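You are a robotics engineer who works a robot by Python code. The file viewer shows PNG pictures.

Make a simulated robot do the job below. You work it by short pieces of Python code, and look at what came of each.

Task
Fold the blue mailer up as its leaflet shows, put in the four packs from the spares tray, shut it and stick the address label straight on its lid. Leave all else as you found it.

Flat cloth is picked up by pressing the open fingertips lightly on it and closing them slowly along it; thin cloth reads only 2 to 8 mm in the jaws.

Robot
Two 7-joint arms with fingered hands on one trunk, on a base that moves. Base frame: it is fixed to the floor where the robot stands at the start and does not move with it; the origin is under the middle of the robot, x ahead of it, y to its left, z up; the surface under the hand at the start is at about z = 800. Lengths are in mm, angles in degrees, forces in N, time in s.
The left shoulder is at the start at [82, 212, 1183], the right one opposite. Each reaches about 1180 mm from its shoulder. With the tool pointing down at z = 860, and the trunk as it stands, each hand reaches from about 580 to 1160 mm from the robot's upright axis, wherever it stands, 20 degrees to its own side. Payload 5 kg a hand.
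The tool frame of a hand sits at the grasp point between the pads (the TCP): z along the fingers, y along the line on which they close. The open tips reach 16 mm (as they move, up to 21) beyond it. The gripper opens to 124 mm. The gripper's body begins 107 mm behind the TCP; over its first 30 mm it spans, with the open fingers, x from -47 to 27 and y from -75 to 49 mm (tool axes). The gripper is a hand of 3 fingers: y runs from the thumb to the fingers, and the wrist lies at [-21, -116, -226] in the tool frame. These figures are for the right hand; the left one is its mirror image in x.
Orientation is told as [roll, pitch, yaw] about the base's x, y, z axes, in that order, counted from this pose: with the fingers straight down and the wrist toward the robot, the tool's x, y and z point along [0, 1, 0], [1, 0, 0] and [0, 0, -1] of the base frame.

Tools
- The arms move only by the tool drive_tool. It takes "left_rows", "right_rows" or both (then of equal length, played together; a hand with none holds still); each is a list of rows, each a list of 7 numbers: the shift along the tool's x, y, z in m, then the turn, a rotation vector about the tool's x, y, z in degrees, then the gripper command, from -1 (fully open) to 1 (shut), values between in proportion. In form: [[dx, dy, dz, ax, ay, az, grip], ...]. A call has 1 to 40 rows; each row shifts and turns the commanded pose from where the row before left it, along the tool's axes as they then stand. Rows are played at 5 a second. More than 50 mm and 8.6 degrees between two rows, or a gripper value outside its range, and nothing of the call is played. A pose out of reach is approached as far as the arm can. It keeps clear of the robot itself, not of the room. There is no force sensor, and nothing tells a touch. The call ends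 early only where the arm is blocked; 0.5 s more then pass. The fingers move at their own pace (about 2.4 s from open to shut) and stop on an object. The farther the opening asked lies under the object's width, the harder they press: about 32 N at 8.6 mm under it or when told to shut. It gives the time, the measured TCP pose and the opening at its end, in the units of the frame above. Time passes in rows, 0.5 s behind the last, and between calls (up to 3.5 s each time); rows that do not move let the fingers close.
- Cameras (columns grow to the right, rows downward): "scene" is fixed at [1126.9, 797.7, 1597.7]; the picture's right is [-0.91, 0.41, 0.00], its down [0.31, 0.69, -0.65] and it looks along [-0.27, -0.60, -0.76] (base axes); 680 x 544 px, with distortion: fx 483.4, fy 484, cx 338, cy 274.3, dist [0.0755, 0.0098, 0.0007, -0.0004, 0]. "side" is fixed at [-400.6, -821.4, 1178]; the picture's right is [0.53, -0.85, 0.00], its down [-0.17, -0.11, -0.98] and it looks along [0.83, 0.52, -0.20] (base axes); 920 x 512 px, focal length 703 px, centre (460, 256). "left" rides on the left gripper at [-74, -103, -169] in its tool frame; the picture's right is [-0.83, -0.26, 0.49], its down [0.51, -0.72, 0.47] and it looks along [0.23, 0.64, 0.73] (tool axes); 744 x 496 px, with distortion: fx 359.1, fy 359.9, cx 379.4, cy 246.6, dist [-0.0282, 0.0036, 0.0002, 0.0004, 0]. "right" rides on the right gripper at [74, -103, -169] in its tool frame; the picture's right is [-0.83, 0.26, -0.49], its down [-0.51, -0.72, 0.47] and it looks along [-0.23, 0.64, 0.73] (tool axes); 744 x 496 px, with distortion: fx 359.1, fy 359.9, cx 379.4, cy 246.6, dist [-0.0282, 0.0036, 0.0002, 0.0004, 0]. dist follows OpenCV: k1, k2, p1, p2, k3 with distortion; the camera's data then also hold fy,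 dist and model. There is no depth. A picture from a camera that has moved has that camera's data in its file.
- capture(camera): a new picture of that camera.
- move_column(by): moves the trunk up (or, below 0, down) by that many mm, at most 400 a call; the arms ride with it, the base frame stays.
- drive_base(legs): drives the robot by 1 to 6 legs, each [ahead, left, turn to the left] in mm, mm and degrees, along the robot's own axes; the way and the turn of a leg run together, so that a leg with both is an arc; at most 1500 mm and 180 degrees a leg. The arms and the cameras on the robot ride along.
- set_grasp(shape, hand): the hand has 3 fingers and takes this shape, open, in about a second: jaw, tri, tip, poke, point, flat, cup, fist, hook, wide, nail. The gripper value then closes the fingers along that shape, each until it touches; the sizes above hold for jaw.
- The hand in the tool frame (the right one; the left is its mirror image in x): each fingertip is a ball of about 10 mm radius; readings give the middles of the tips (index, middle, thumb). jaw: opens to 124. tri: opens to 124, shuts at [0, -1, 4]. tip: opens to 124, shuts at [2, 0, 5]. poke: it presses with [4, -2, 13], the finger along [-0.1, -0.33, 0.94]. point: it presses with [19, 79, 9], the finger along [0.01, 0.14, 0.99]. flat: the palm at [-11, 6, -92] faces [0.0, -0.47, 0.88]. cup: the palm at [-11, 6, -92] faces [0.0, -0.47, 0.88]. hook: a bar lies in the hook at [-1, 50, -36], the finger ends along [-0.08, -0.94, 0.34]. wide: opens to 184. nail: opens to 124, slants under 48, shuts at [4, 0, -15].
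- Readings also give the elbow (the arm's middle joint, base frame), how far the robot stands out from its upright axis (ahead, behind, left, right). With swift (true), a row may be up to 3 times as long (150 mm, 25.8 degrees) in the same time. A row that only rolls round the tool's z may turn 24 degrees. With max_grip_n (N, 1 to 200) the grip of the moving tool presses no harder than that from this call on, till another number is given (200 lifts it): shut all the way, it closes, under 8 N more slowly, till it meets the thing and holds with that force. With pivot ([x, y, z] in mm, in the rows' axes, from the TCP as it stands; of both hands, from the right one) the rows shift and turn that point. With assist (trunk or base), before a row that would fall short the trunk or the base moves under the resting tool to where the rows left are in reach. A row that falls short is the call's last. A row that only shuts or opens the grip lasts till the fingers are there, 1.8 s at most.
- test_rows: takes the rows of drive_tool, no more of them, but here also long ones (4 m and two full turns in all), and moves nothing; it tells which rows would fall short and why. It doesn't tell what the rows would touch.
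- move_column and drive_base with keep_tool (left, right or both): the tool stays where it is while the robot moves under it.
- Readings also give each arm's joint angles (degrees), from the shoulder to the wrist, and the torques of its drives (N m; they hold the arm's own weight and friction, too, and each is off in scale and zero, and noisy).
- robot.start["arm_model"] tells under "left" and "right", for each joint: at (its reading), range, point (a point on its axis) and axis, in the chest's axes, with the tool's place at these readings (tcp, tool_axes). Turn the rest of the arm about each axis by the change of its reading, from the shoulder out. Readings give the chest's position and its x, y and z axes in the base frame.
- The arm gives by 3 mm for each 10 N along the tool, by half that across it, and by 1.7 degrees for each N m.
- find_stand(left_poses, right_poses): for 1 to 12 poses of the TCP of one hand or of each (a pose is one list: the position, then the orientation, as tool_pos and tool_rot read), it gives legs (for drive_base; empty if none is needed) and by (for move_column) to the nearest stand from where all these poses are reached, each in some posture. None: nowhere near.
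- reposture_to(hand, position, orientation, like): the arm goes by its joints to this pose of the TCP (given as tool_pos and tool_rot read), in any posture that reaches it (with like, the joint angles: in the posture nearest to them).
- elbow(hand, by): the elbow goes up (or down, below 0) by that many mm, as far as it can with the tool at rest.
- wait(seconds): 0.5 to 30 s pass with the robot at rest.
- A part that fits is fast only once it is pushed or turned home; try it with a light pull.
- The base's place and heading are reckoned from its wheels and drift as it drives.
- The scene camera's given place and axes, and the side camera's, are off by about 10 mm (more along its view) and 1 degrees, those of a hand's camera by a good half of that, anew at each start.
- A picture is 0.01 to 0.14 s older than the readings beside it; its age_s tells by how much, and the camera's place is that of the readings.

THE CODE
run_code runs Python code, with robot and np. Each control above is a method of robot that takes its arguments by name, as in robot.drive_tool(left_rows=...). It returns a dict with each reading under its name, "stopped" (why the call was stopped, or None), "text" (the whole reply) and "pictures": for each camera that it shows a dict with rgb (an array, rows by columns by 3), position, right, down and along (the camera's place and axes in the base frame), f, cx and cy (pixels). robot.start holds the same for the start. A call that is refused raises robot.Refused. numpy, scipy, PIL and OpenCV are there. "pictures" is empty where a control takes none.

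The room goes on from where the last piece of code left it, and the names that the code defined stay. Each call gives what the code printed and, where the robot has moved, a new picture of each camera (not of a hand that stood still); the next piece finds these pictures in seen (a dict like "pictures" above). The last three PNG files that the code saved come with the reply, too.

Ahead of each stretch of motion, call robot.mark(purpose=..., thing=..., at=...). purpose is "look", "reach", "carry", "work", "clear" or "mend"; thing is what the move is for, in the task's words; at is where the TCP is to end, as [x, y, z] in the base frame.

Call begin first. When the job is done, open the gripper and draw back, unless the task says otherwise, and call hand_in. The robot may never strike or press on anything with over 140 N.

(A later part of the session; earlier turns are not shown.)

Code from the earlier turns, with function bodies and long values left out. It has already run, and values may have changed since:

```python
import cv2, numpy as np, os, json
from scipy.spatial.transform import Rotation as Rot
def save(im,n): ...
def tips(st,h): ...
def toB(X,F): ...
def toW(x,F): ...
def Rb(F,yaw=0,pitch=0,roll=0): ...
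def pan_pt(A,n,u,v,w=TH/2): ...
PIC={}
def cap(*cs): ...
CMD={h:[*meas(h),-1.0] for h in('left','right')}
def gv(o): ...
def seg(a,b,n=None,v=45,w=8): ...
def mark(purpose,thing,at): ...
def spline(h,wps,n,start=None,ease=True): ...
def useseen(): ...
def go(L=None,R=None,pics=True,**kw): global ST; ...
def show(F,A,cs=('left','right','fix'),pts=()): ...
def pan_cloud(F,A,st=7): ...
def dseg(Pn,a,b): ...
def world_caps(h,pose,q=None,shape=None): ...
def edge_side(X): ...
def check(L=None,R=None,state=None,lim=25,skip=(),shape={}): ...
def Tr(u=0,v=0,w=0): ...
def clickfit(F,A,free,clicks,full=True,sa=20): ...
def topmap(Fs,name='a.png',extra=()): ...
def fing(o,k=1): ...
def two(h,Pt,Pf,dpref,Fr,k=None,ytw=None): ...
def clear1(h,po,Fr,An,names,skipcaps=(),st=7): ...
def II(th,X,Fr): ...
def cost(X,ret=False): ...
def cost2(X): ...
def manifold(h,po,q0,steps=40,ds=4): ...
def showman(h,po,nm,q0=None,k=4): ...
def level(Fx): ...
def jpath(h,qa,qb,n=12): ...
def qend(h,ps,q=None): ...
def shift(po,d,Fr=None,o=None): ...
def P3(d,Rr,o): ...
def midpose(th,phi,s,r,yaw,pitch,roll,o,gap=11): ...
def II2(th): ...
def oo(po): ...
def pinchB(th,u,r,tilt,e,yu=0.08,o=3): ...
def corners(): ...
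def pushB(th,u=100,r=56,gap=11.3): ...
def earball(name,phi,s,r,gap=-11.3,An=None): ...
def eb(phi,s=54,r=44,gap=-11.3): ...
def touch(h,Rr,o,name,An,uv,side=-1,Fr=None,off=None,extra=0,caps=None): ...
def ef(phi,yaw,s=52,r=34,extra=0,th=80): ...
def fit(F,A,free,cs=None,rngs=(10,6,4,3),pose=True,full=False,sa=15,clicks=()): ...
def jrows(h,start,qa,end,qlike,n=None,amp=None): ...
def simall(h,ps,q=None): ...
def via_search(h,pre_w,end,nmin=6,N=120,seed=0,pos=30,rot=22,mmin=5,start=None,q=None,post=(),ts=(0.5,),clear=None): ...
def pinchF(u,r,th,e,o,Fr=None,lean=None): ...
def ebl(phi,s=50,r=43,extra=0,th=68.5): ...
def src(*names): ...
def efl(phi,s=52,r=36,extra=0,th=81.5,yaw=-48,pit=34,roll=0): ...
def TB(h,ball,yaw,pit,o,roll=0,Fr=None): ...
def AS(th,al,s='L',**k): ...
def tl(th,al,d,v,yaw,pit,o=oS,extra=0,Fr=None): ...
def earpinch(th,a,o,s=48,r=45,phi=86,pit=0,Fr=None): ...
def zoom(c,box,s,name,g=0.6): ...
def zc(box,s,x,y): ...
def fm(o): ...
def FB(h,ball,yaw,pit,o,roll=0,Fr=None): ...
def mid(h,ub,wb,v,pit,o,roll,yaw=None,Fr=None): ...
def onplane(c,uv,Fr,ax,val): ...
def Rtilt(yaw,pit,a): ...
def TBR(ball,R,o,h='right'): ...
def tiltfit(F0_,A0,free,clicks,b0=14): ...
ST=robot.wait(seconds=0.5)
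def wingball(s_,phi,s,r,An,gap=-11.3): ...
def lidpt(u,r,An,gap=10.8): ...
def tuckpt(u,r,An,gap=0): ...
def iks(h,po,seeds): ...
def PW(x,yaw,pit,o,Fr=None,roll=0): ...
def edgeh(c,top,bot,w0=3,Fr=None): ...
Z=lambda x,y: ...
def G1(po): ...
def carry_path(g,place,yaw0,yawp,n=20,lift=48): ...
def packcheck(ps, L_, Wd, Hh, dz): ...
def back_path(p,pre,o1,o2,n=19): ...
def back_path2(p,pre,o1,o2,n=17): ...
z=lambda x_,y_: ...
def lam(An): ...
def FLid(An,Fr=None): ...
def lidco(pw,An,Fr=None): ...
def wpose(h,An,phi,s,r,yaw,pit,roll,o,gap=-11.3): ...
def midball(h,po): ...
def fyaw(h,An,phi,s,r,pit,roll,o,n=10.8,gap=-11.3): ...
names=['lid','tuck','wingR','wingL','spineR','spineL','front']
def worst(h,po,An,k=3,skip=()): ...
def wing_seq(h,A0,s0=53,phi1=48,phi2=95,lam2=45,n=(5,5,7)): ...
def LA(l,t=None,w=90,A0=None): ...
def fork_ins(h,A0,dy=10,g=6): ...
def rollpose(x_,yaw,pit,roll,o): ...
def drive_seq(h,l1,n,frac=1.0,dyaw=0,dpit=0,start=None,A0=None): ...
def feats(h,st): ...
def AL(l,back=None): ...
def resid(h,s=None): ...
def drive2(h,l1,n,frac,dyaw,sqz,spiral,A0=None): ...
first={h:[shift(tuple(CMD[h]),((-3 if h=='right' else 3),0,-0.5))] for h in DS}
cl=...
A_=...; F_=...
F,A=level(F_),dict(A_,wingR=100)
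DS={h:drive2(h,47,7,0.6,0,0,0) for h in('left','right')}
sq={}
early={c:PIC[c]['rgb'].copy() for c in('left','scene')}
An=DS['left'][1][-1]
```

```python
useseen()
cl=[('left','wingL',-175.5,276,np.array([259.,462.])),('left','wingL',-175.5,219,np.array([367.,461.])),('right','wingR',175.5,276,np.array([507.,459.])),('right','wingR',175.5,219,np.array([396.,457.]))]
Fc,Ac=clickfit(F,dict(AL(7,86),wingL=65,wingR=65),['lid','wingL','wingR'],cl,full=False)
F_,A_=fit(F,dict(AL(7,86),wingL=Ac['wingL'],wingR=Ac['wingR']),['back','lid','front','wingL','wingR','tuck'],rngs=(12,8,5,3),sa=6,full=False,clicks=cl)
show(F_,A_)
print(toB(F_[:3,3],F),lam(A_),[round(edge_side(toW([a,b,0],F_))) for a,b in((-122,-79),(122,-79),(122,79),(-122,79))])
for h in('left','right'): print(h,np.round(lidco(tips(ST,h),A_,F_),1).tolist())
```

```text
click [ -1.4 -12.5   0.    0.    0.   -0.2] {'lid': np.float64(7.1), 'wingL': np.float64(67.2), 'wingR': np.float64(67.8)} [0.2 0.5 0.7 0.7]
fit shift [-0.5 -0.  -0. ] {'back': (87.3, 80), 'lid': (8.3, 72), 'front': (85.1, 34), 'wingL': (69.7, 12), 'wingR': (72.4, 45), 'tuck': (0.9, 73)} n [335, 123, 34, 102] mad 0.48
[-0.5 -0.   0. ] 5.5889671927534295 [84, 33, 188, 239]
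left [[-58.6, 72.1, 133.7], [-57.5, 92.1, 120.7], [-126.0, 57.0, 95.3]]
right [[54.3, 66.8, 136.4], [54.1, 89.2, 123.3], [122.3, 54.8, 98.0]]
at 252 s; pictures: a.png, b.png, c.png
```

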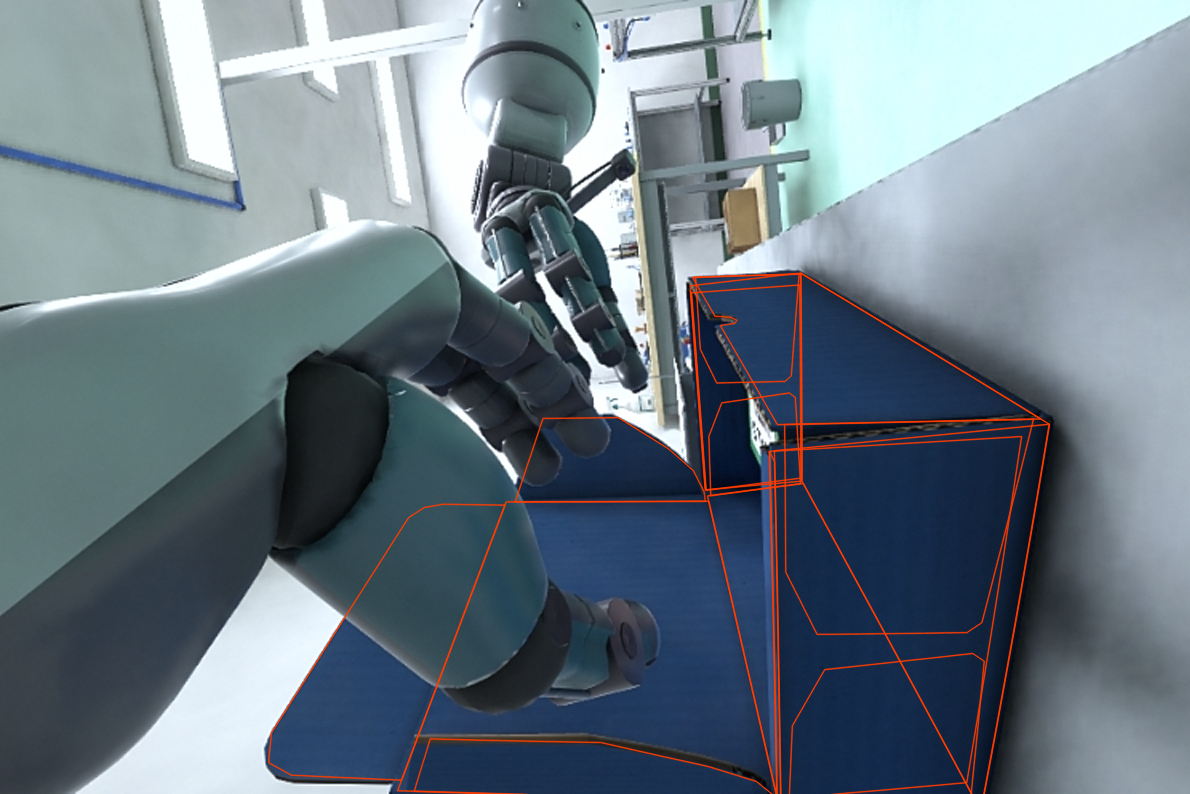

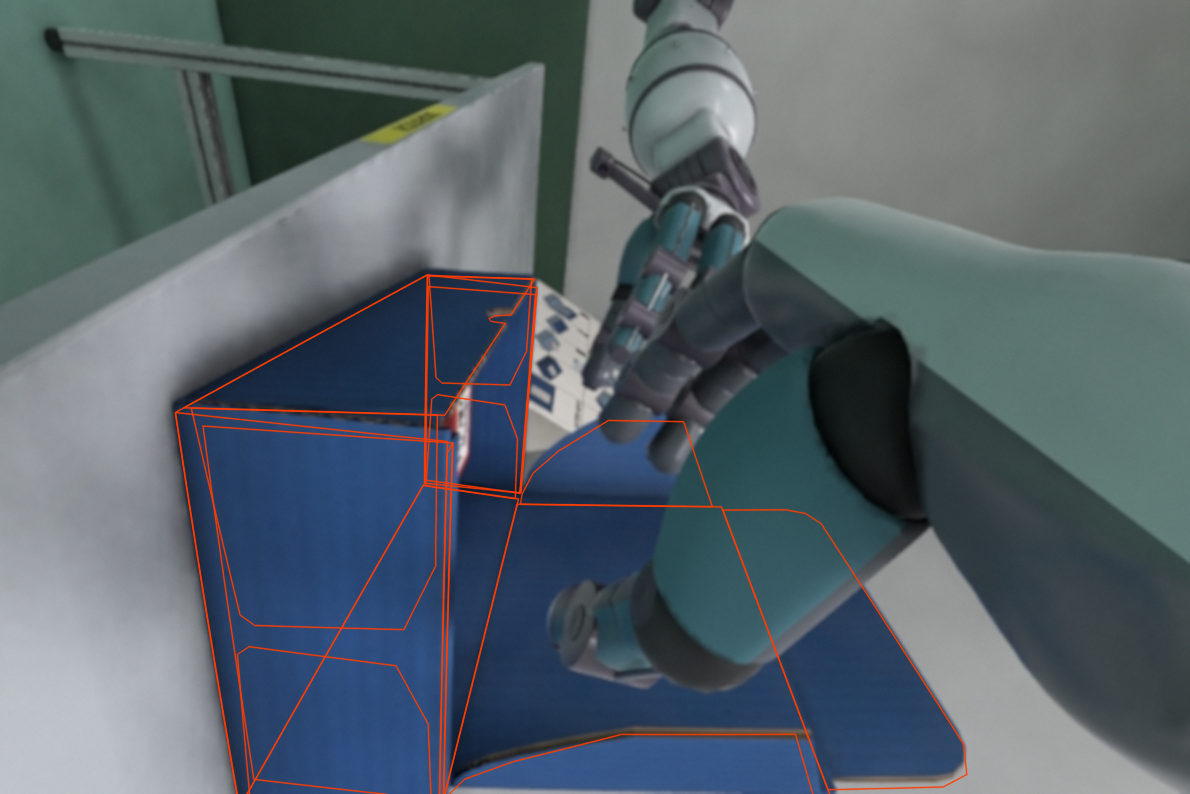

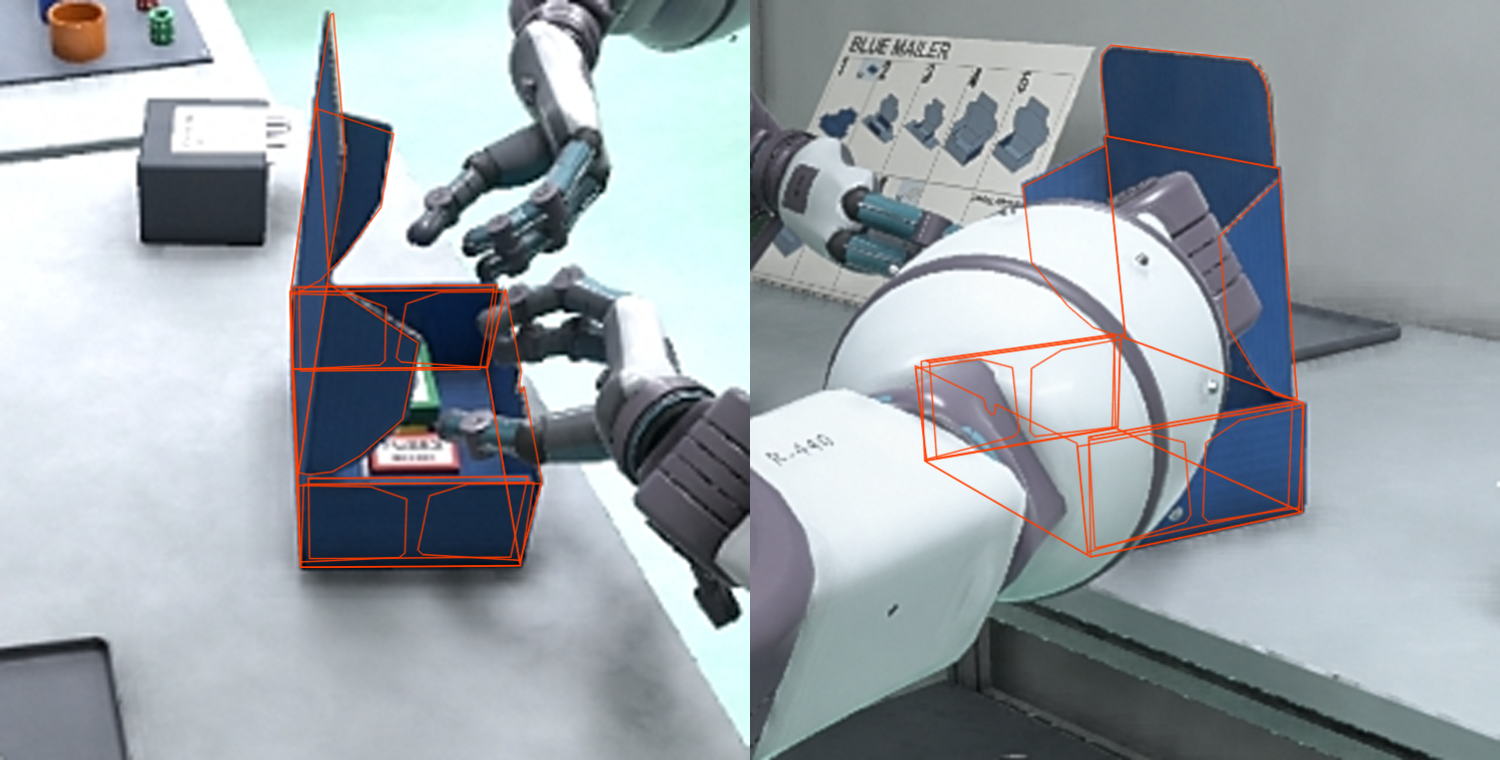

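```python
F,A=F_,A_
def pinchpose(h,An,phi,s,r,yaw,pit,roll,o,Fr=None):
    sg=1 if h=='right' else -1;Fr=F if Fr is None else Fr;Rr=Rb(FLid(An,Fr),sg*yaw,pit,sg*roll)
    b=toW(wingball('R' if sg>0 else 'L',phi,s,r,An,0),Fr)
    return (b-Rr@np.array([0,-0.8,4.4]),Rr,gv(o))
def worst2(h,po,An,Fr=None,k=3):
    w='wingR' if h=='right' else 'wingL'
    c=clear1(h,po,F if Fr is None else Fr,An,names,skipcaps=[(i,w) for i in(1,2,4,5,8)],st=5);return [(a[0],a[1],a[2],float(round(b,1))) for a,b in sorted(c.items(),key=lambda t:t[1])[:k]]
for pit,roll in[(28,0),(28,7),(20,0),(20,7)]:
    print('--',pit,roll)
    for h in('left','right'):
        A0=dict(A,wingL=71,wingR=71);p0=pinchpose(h,A0,71,43,104,104,pit,roll,38);ps=spline(h,[p0],8)
        A1=dict(A,wingL=92,wingR=92);p1=pinchpose(h,A1,92,43,104,88,pit,roll,0);ps+=seg(p0,p1,3);k0=len(ps)
        for t in np.linspace(0,1,8)[1:]:
            An=dict(AL(5.6+44.4*t),wingL=92,wingR=92);Fr=F@Tr(0,20*t,0);ps.append(pinchpose(h,An,92,43,104,88,pit,roll,0,Fr))
        q,e,m,dq,Q=simall(h,ps)
        print(h,len(ps),np.round(Q[k0-4]),np.round(q),round(e),round(m),round(dq));print('     ',worst2(h,p0,A0,k=2),worst2(h,p1,A1,k=2),worst2(h,ps[-1],An,Fr,k=2))
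```

```text
-- 28 0
left 19 [ 91.  52. -54.  95. 128. -70. -70.] [ 67.  66. -50. 123. 108. -20. -94.] 0 18 8
      [('mid', 3, 'tuck', 14.1), ('mid', 4, 'tuck', 18.7)] [('mid', 3, 'wingL', 12.7), ('mid', 3, 'tuck', 13.1)] [('mid', 3, 'wingL', 12.7), ('mid', 3, 'tuck', 13.1)]
right 19 [101.  44. -65.  83. 135. -78. -80.] [  75.   59.  -54.  113.  126.  -34. -113.] 0 27 9
      [('mid', 3, 'tuck', 14.1), ('mid', 4, 'tuck', 18.7)] [('mid', 3, 'wingR', 12.7), ('mid', 3, 'tuck', 13.1)] [('mid', 3, 'wingR', 12.7), ('mid', 3, 'tuck', 13.1)]
-- 28 7
left 20 [ 93.  51. -55.  92. 130. -73. -65.] [ 70.  66. -51. 122. 109. -24. -88.] 0 18 7
      [('mid', 3, 'tuck', 3.4), ('mid', 4, 'tuck', 11.2)] [('mid', 3, 'tuck', 3.1), ('mid', 3, 'lid', 6.9)] [('mid', 3, 'tuck', 3.1), ('mid', 3, 'lid', 6.9)]
right 20 [103.  42. -67.  80. 136. -82. -75.] [  79.   59.  -57.  112.  126.  -37. -105.] 0 27 8
      [('mid', 3, 'tuck', 3.4), ('mid', 4, 'tuck', 11.3)] [('mid', 3, 'tuck', 3.1), ('mid', 3, 'lid', 6.9)] [('mid', 3, 'tuck', 3.1), ('mid', 3, 'lid', 6.9)]
-- 20 0
left 19 [ 95.  52. -56.  97. 121. -71. -64.] [ 77.  68. -60. 127.  73. -19. -57.] 0 17 9
      [('palm', 10, 'tuck', 13.3), ('mid', 3, 'tuck', 14.2)] [('palm', 10, 'tuck', 9.6), ('mid', 3, 'tuck', 12.6)] [('palm', 10, 'tuck', 9.6), ('mid', 3, 'tuck', 12.6)]
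right 19 [105.  44. -68.  86. 129. -78. -76.] [ 83.  62. -63. 118. 110. -26. -95.] 0 26 8
      [('palm', 10, 'tuck', 13.3), ('mid', 3, 'tuck', 14.2)] [('palm', 10, 'tuck', 9.6), ('mid', 3, 'tuck', 12.6)] [('palm', 10, 'tuck', 9.6), ('mid', 3, 'tuck', 12.6)]
-- 20 7
left 20 [ 97.  50. -58.  94. 123. -75. -60.] [ 79.  67. -61. 125.  83. -23. -59.] 0 17 7
      [('mid', 3, 'tuck', 1.5), ('palm', 10, 'tuck', 3.0)] [('palm', 10, 'tuck', -0.9), ('mid', 3, 'tuck', -0.5)] [('palm', 10, 'tuck', -0.9), ('mid', 3, 'tuck', -0.5)]
right 20 [106.  42. -69.  82. 131. -82. -72.] [ 86.  61. -65. 116. 111. -31. -89.] 0 27 8
      [('mid', 3, 'tuck', 1.5), ('palm', 10, 'tuck', 3.0)] [('palm', 10, 'tuck', -0.9), ('mid', 3, 'tuck', -0.5)] [('palm', 10, 'tuck', -0.9), ('mid', 3, 'tuck', -0.5)]
at 252 s; pictures: none, as the robot has not moved
```

```python
PIT=26;BI={'left':np.array([-0.3,3.6,2.2]),'right':np.array([-0.2,0,0])}
sq={}
for h in('left','right'):
    sg=1 if h=='right' else -1;ph=71 if h=='right' else 70;A0=dict(A,wingL=70,wingR=71)
    p0=shift(pinchpose(h,A0,ph,43,104,102,PIT,0,42),BI[h]);pm=shift(pinchpose(h,A0,ph,84,98,98,PIT+2,-18,50),BI[h]+[-sg*6,0,0])
    sq[h]=spline(h,[pm,p0],9)
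    print(h,len(sq[h]),[worst(h,shift(po,-BI[h]),A0,1)[0][2:] for po in sq[h]])
    print([round(min(dseg(pan_cloud(F,A0,4)['wingR' if sg>0 else 'wingL'],a,b)-r for nm,a,b,r in world_caps(h,shift(po,-BI[h]))[:9]),1) for po in sq[h]])
check(sq['left'],sq['right'],(F,A0),lim=40,skip=('packs','tray'))
```

```text
left 9 [('spineL', np.float64(40.0)), ('wingL', np.float64(41.4)), ('wingL', np.float64(41.7)), ('wingL', np.float64(41.0)), ('wingL', np.float64(32.3)), ('wingL', np.float64(22.4)), ('wingL', np.float64(17.3)), ('wingL', np.float64(15.6)), ('tuck', np.float64(13.6))]
[np.float64(25.7), np.float64(24.7), np.float64(24.0), np.float64(23.0), np.float64(22.2), np.float64(22.8), np.float64(18.5), np.float64(16.8), np.float64(16.2)]
right 9 [('spineR', np.float64(36.4)), ('wingR', np.float64(35.4)), ('wingR', np.float64(35.8)), ('wingR', np.float64(37.4)), ('wingR', np.float64(30.5)), ('wingR', np.float64(23.0)), ('wingR', np.float64(18.6)), ('wingR', np.float64(16.2)), ('tuck', np.float64(13.7))]
[np.float64(23.9), np.float64(19.1), np.float64(17.6), np.float64(18.8), np.float64(21.0), np.float64(22.5), np.float64(19.8), np.float64(17.4), np.float64(16.5)]
  joints {'left': (17, 0, array([  62.,   67.,  -44.,  127.,  113.,  -22., -106.])), 'right': (27, 0, array([  72.,   60.,  -50.,  117.,  128.,  -36., -123.]))} {'left': array([ 91.,  53., -53.,  96., 126., -69., -67.]), 'right': array([101.,  44., -65.,  85., 133., -76., -78.])}
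at 252 s; pictures: none, as the robot has not moved
```

```python
mark('mend','wings of the mailer lid, which slid off the thumbs',sq['right'][-1][0])
go(sq['left'],sq['right'])
for h in('left','right'): print(h,np.round(lidco(tips(ST,h),A),1).tolist(),resid(h))
```

```text
t 254.5
left B [-127.5   32.4  176.6] err [ 0.2 -3.1 -2.9] rot [ 0.2  0.1 -0.4] open 41.2 q [90.8, 52.6, -53.1, 96.9, 125.3, -68.7, -66.9] elbow [-589. -263.  244.]
   tips [[-99.6, 17.1, 183.9], [-94.7, 40.4, 187.1], [-154.0, 39.5, 160.3]] tool [[-8.2, 31.1, 5.4], [15.8, 31.3, 4.5], [-0.4, -31.7, 3.4]] tq [34.04, 6.11, 15.37, 0.53, 1.93, 1.13, -0.75]
right B [125.5  32.5 174.6] err [-1.   0.8 -2.7] rot [ 0.3 -0.1  0.1] open 42.6 q [101.0, 44.2, -64.6, 85.2, 132.4, -76.4, -77.7] elbow [ 509. -315.  269.]
   tips [[97.9, 17.7, 181.8], [93.5, 41.7, 185.0], [152.2, 40.5, 158.4]] tool [[7.9, 30.7, 5.2], [-16.7, 30.3, 4.2], [-0.6, -32.1, 3.3]] tq [39.54, 5.43, 17.65, 5.06, 1.57, 0.59, 0.38]
left [[-99.6, 116.3, 54.3], [-94.7, 117.3, 30.8], [-154.0, 90.6, 34.3]] [-0.1  0.1  0.1]
right [[97.9, 114.2, 53.9], [93.5, 115.1, 29.7], [152.2, 88.6, 33.5]] [-0.1  0.1  0. ]
at 255 s; pictures: scene, right, left, side
```

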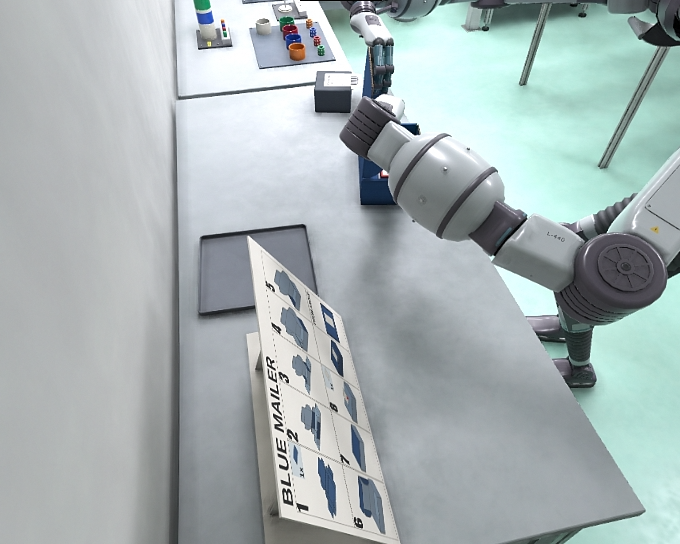

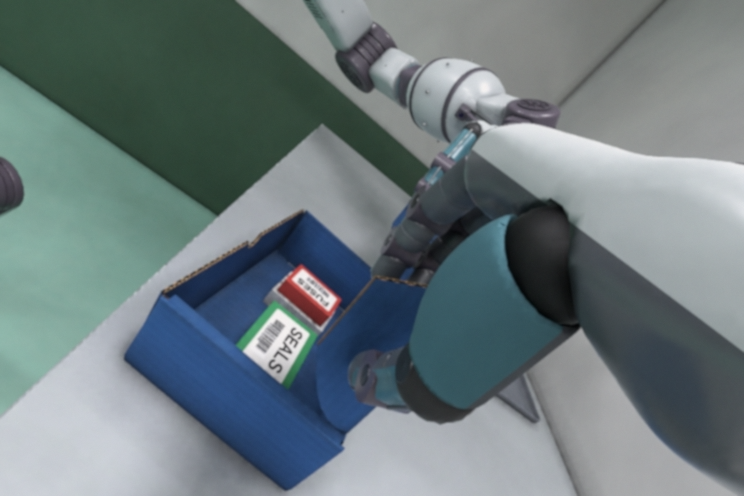

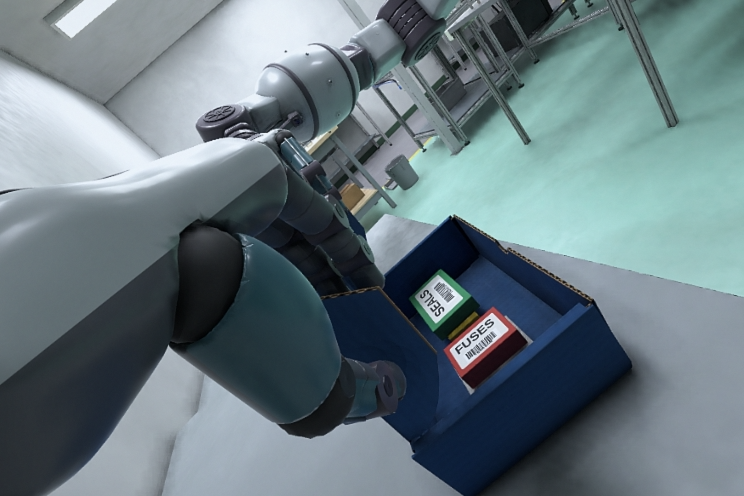

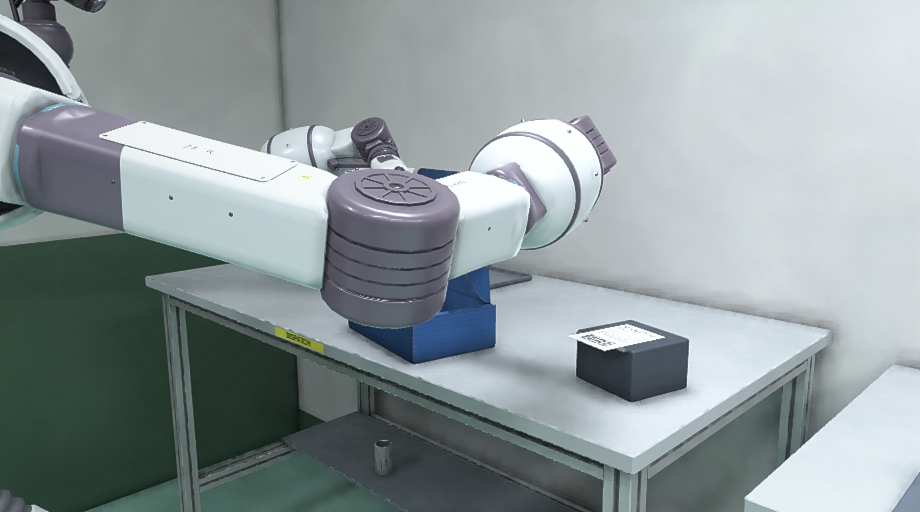

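```python
BI={'left':np.array([-0.3,3.4,2.4]),'right':np.array([0.5,-0.3,1.5])}
sq={}
for h in('left','right'):
    c=tuple(CMD[h]);sq[h]=[G1(c)]
    for t in(0.3,0.7,1):
        ph=70.5+22.5*t;sq[h].append(G1(shift(pinchpose(h,A,ph,43,103,102-15*t,PIT,0,0),BI[h])))
mark('work','pinch the wings of the mailer lid and fold them square',sq['right'][-1][0])
go(sq['left'],sq['right'])
for h in('left','right'): print(h,np.round(lidco(tips(ST,h),A),1).tolist(),resid(h))
```

```text
t 257.6
left B [-111.9   29.8  177.2] err [-1.1 -2.8 -1.2] rot [0.3 1.1 0.1] open 0.2 q [89.3, 57.4, -54.9, 106.5, 116.4, -51.9, -52.3] elbow [-615. -288.  250.]
   tips [[-106.1, 22.5, 174.4], [-104.2, 44.6, 178.4], [-122.8, 29.7, 169.3]] tool [[-7.8, 4.0, 4.1], [14.5, 7.5, 3.9], [-0.3, -13.2, 2.5]] tq [31.36, 2.94, 16.2, 0.14, 2.33, 2.29, -0.89]
right B [111.6  31.1 175.1] err [ 0.6  2.2 -2.4] rot [ 0.1 -0.8 -0.3] open 1.6 q [99.1, 49.7, -65.2, 95.6, 127.3, -59.1, -65.7] elbow [ 538. -351.  272.]
   tips [[105.5, 25.0, 173.1], [103.8, 46.3, 177.9], [121.5, 31.5, 166.9]] tool [[6.6, 4.6, 3.7], [-15.0, 8.3, 2.5], [-0.2, -12.5, 3.2]] tq [36.69, 4.79, 18.92, 5.78, 2.18, 1.33, 0.33]
left [[-106.1, 106.3, 49.8], [-104.2, 108.1, 27.4], [-122.8, 100.6, 43.1]] [ 0.8  0.9 -0.1]
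right [[105.5, 104.8, 47.5], [103.8, 107.5, 25.8], [121.5, 98.0, 41.6]] [ 0.8  0.5 -0.1]
at 258 s; pictures: scene, right, left, side
```

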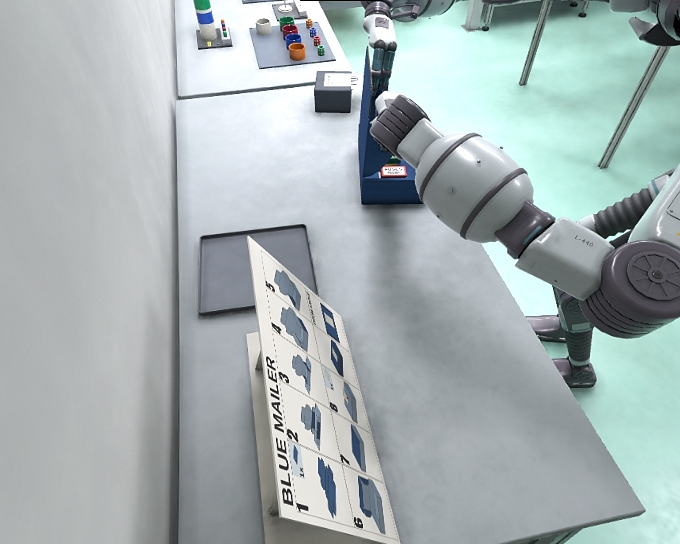

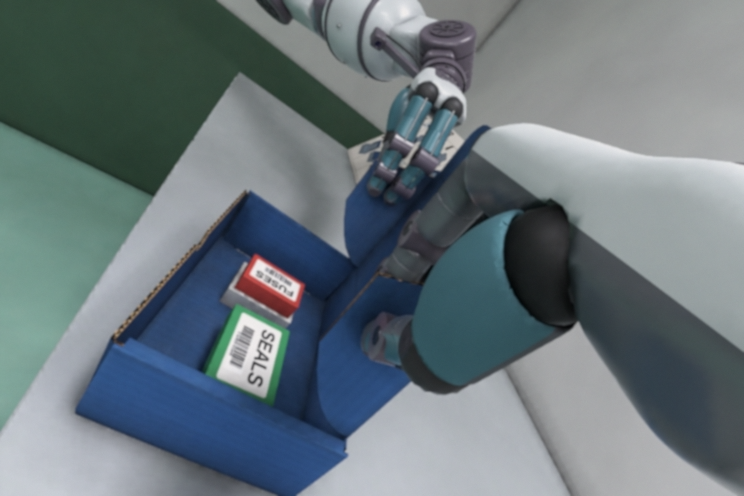

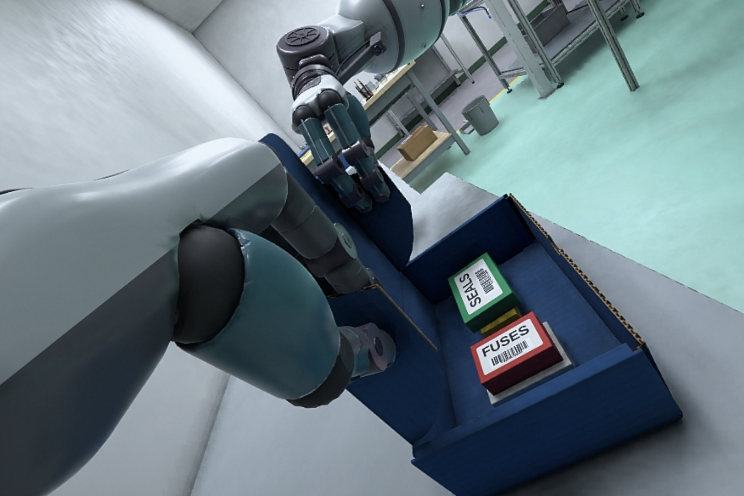

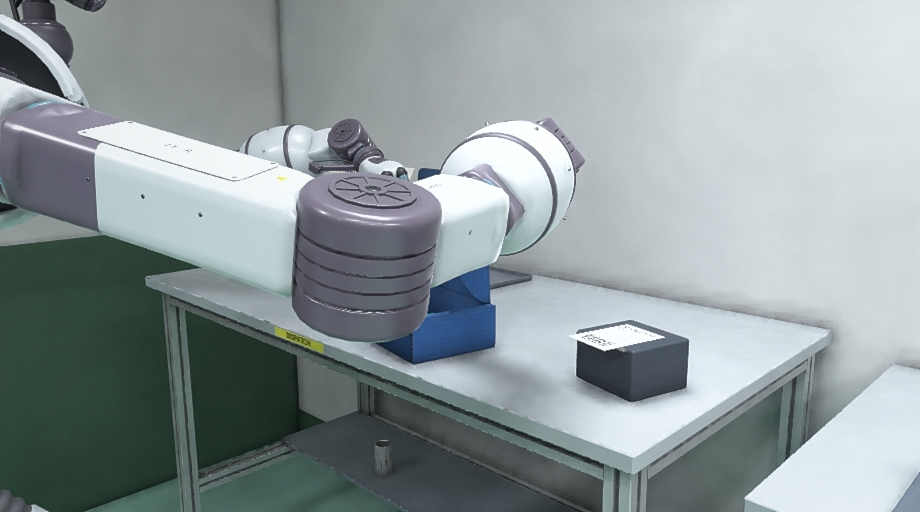

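```python
useseen()
cl=[('left','wingL',-175.5,219,np.array([436.,350.])),('right','wingR',175.5,219,np.array([320.,340.]))]
F_,A_=fit(F,dict(A,wingL=88,wingR=88),['back','lid','front','wingL','wingR','tuck'],rngs=(10,6,4,3),sa=6,full=True,clicks=cl)
show(F_,A_)
print(toB(F_[:3,3],F),lam(A_))
for h in('left','right'): print(h,np.round(lidco(tips(ST,h),A_,F_),1).tolist())
```

```text
fit shift [ 1.2 -1.5  0.7 -0.5  0.3 -0.2] {'back': (87.7, 81), 'lid': (7.6, 68), 'front': (88.3, 43), 'wingL': (90.8, 12), 'wingR': (97.5, 29), 'tuck': (-3.4, 27)} n [231, 101, 79, 82] mad 0.44
[ 1.2 -1.5  0.7] 5.2155899676079684
left [[-108.2, 105.0, 50.4], [-106.3, 107.2, 28.1], [-124.8, 99.3, 43.7]]
right [[103.4, 104.4, 47.4], [101.7, 107.5, 25.8], [119.5, 97.8, 41.3]]
at 258 s; pictures: a.png, b.png, c.png
```

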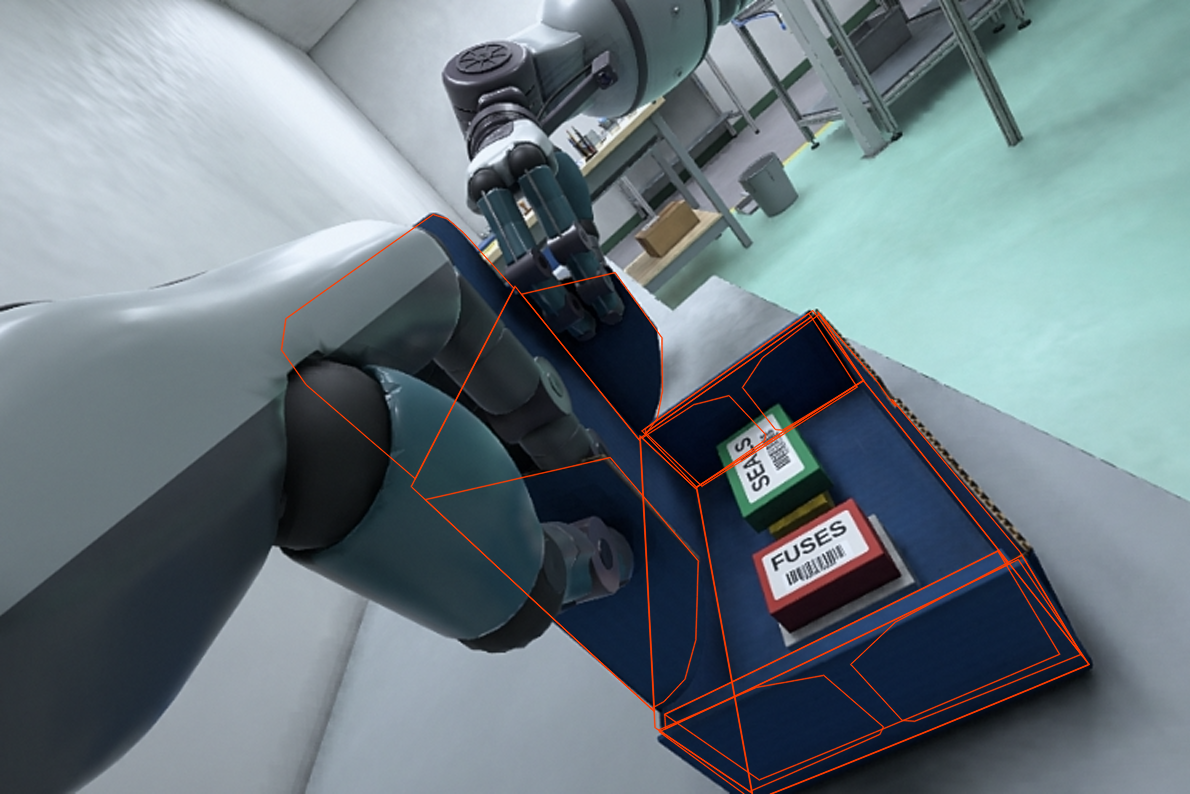

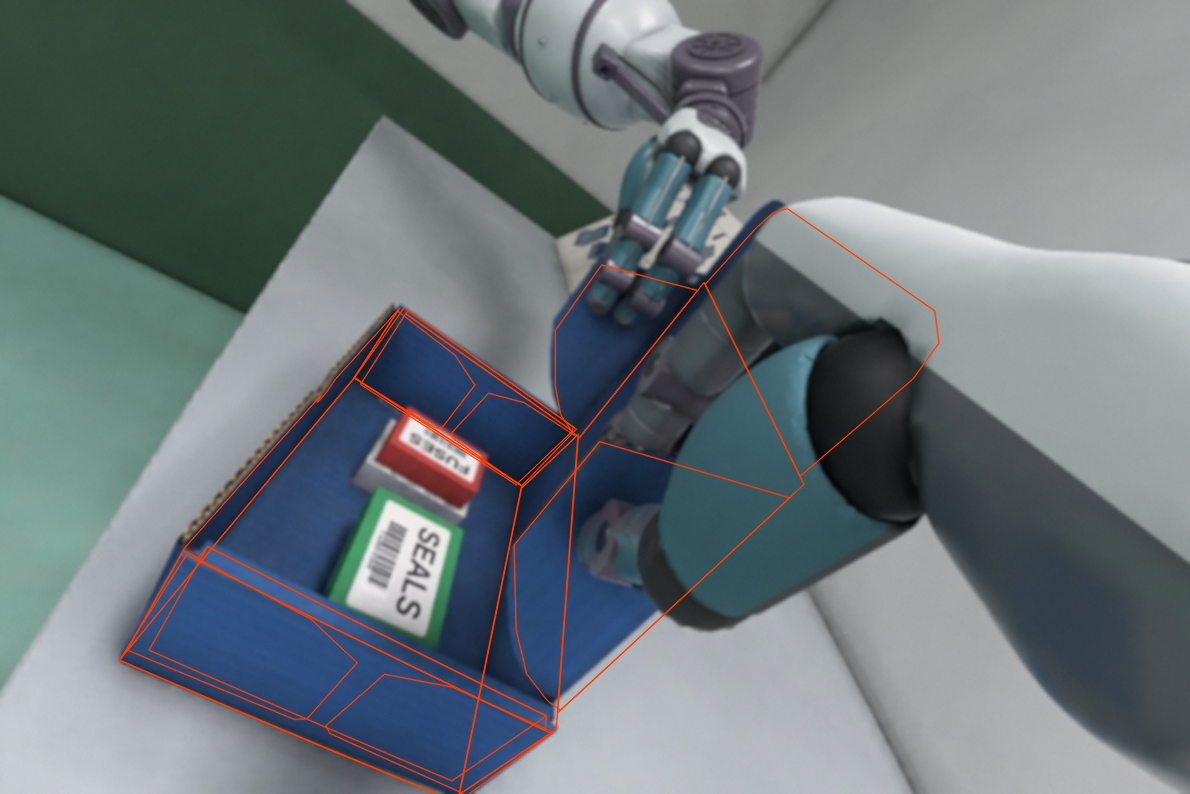

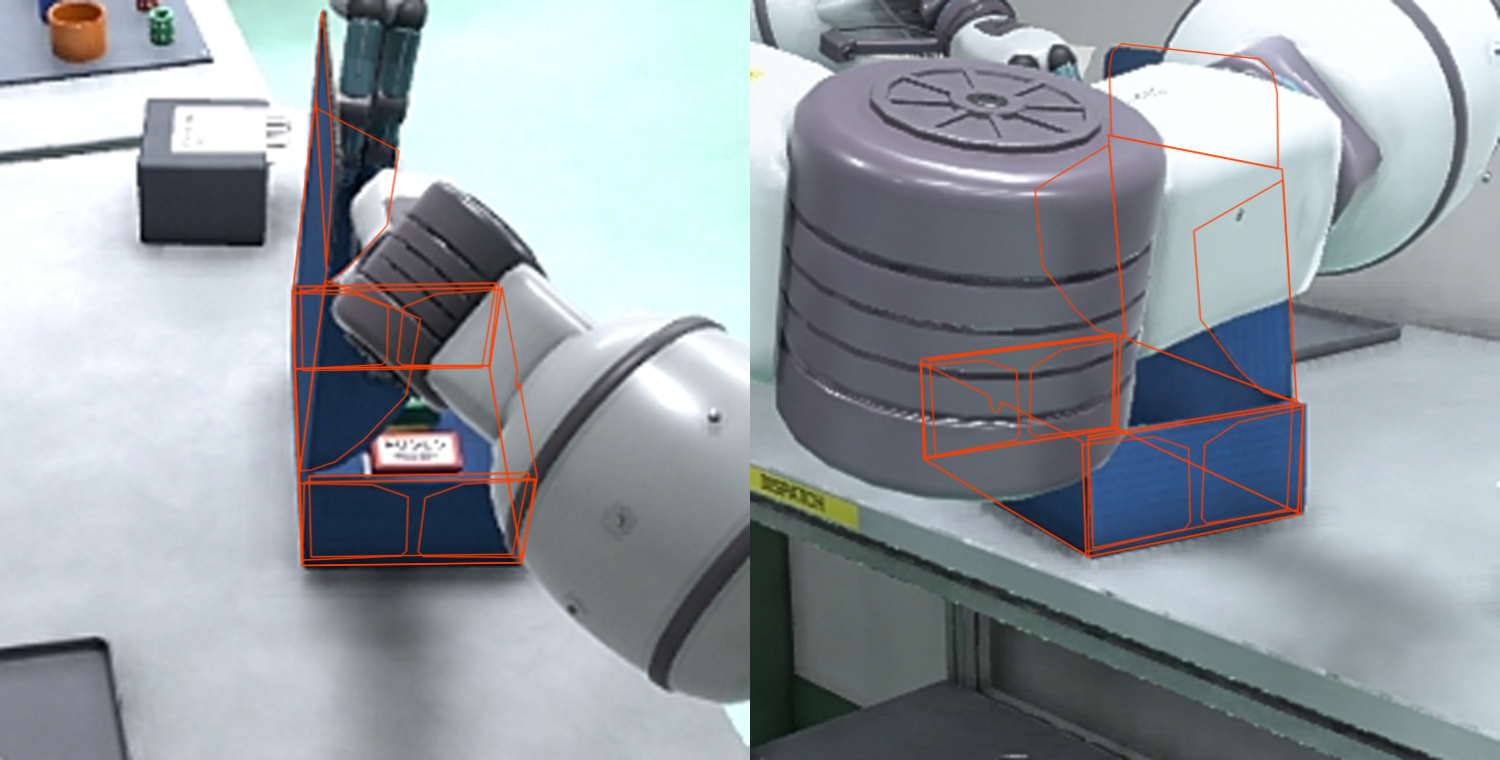

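```python
A=dict(A,back=87.5,lid=8.0,wingL=90,wingR=90)
def rigid_drive(h,l1,n,dv,dw,sqz=2.5,dyaw=-3):
    c=tuple(CMD[h]);sg=1 if h=='right' else -1;l0=lam(A)
    c=(c[0]-sg*sqz*F[:3,0],Rot.from_rotvec(FLid(A)[:3,2]*np.radians(sg*dyaw)).as_matrix()@c[1],1.)
    hin=toW(pan_pt(A,'lid',0,151.5),F);b=BI[h]@F[:3,:3].T;out=[c];ls=[l0]
    for t in np.arange(1,n+1)/n:
        dl=(l1-l0)*t;Rl=Rot.from_rotvec(F[:3,0]*np.radians(dl)).as_matrix()
        out.append((hin+Rl@(c[0]-b-hin)+b+F[:3,:3]@[0,dv*t,dw*min(1,3*t)],Rl@c[1],1.));ls.append(l0+dl)
    return out,ls
RD={h:rigid_drive(h,51,9,20,-1) for h in('left','right')};print(np.round(RD['left'][1]))
for h in RD: q,e,m,dq,Q=simall(h,RD[h][0]);print(h,np.round(q),round(e),round(m),round(dq))
mark('work','swing the mailer lid down so its wings enter the box',RD['right'][0][4][0])
go(RD['left'][0][:5],RD['right'][0][:5])
An=AL(RD['left'][1][4]);Fn=F@Tr(0,20*4/9,0)
for h in('left','right'): print(h,np.round(lidco(tips(ST,h),An,Fn),1).tolist(),resid(h))
```

```text
[ 6. 11. 16. 21. 26. 31. 36. 41. 46. 51.]
left [ 68.  67. -53. 125.  98. -14. -85.] 0 19 7
right [  72.   60.  -53.  116.  123.  -28. -111.] 0 28 8
t 259.1
left B [-109.8    5.4  153.5] err [-1.5 -3.9  0.7] rot [0.1 0.7 0.2] open 0.2 q [81.5, 64.2, -54.5, 119.2, 104.3, -33.4, -59.5] elbow [-652. -339.  250.]
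   tips [[-103.2, -0.2, 148.7], [-102.9, 19.2, 159.9], [-120.6, 7.6, 145.8]] tool [[-7.7, 4.5, 4.2], [14.5, 7.5, 3.9], [-0.3, -13.2, 2.5]] tq [25.09, 7.85, 12.78, -0.5, 0.91, 1.65, -0.79]
right B [108.5   5.4 152.2] err [ 0.1 -0.2  0.3] rot [ 0.2 -0.7 -0.6] open 1.0 q [90.5, 57.1, -62.3, 109.2, 120.9, -41.7, -78.3] elbow [ 573. -415.  249.]
   tips [[101.0, -0.5, 148.2], [101.3, 20.4, 159.5], [119.0, 8.3, 146.2]] tool [[7.8, 5.7, 3.8], [-15.8, 8.1, 3.9], [-1.1, -12.3, 1.6]] tq [30.27, 7.38, 17.38, 5.67, 1.43, 1.2, 0.36]
left [[-103.2, 107.4, 49.5], [-102.9, 109.1, 27.2], [-120.6, 101.4, 43.8]] [-0.1 -0.2 -0. ]
right [[101.0, 107.1, 50.0], [101.3, 108.2, 26.3], [119.0, 101.5, 43.0]] [ 0.3 -0.  -0.1]
at 259 s; pictures: scene, right, left, side
```

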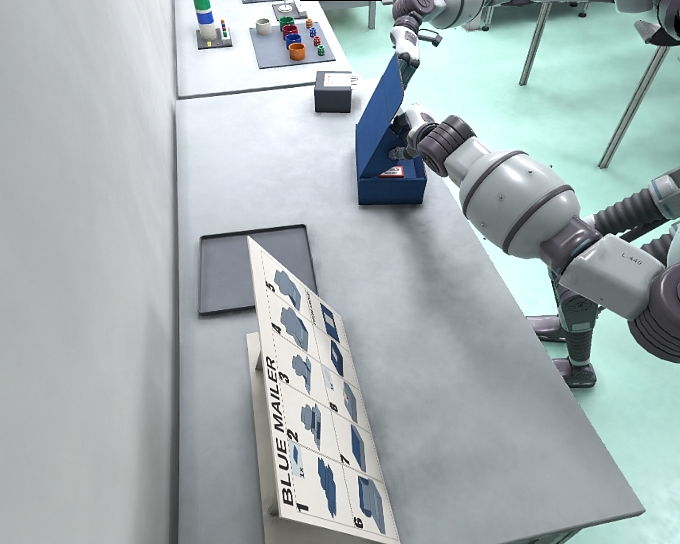

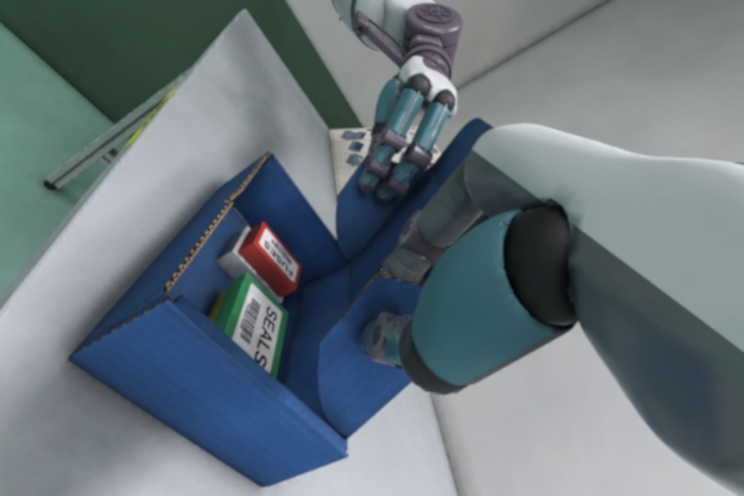

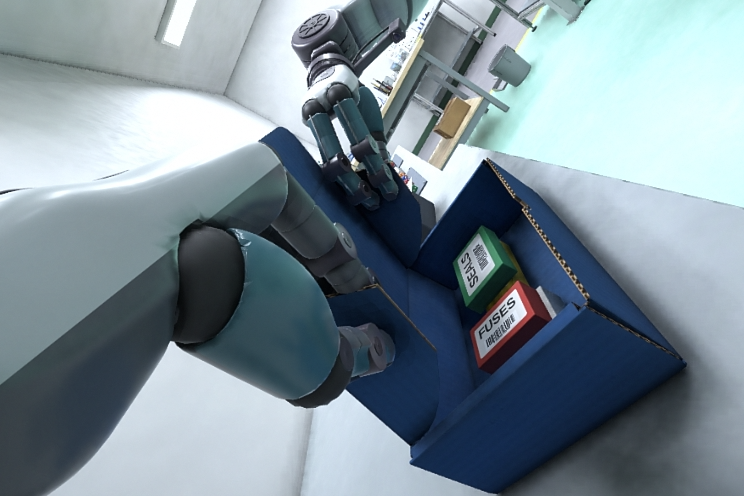

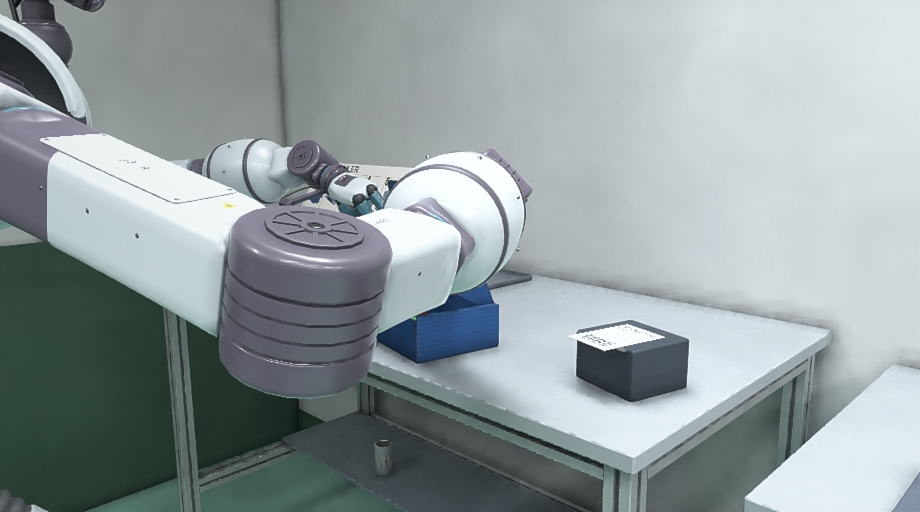

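```python
mark('work','swing the mailer lid down so its wings enter the box',RD['right'][0][-1][0])
go(RD['left'][0][5:],RD['right'][0][5:])
An=AL(51);Fn=F@Tr(0,20,0)
for h in('left','right'): print(h,np.round(lidco(tips(ST,h),An,Fn),1).tolist(),resid(h))
```

```text
t 260.8
left B [-111.2   -7.5  108.5] err [-2.9 -2.8 -0.5] rot [0.4 0.7 0.4] open 0.2 q [69.0, 67.5, -54.7, 125.3, 94.8, -12.9, -81.1] elbow [-673. -386.  231.]
   tips [[-105.2, -9.3, 102.3], [-104.1, 2.6, 118.9], [-122.9, -2.9, 104.0]] tool [[-6.5, 3.8, 4.5], [13.7, 7.0, 4.9], [0.5, -13.3, 0.8]] tq [20.78, 12.35, 12.73, 1.54, 1.0, 1.63, -0.77]
right B [108.9  -7.2 105.6] err [ 0.4  1.2 -2.5] rot [ 0.1 -0.4 -0.5] open 0.9 q [73.4, 60.0, -54.6, 115.8, 123.0, -27.0, -110.7] elbow [ 579. -479.  200.]
   tips [[101.3, -10.9, 99.5], [101.6, 3.2, 118.6], [119.2, -1.7, 100.8]] tool [[7.8, 5.7, 3.8], [-15.8, 8.1, 3.9], [-0.8, -12.4, 2.2]] tq [25.99, 13.23, 16.13, 8.13, 1.17, 0.6, 0.49]
left [[-105.2, 104.8, 47.7], [-104.1, 106.0, 27.3], [-122.9, 100.9, 42.4]] [ 0.4 -0.4 -0. ]
right [[101.3, 104.2, 50.9], [101.6, 105.3, 27.2], [119.2, 98.0, 44.1]] [ 0.2 -0.5  0.1]
at 261 s; pictures: scene, right, left, side
```

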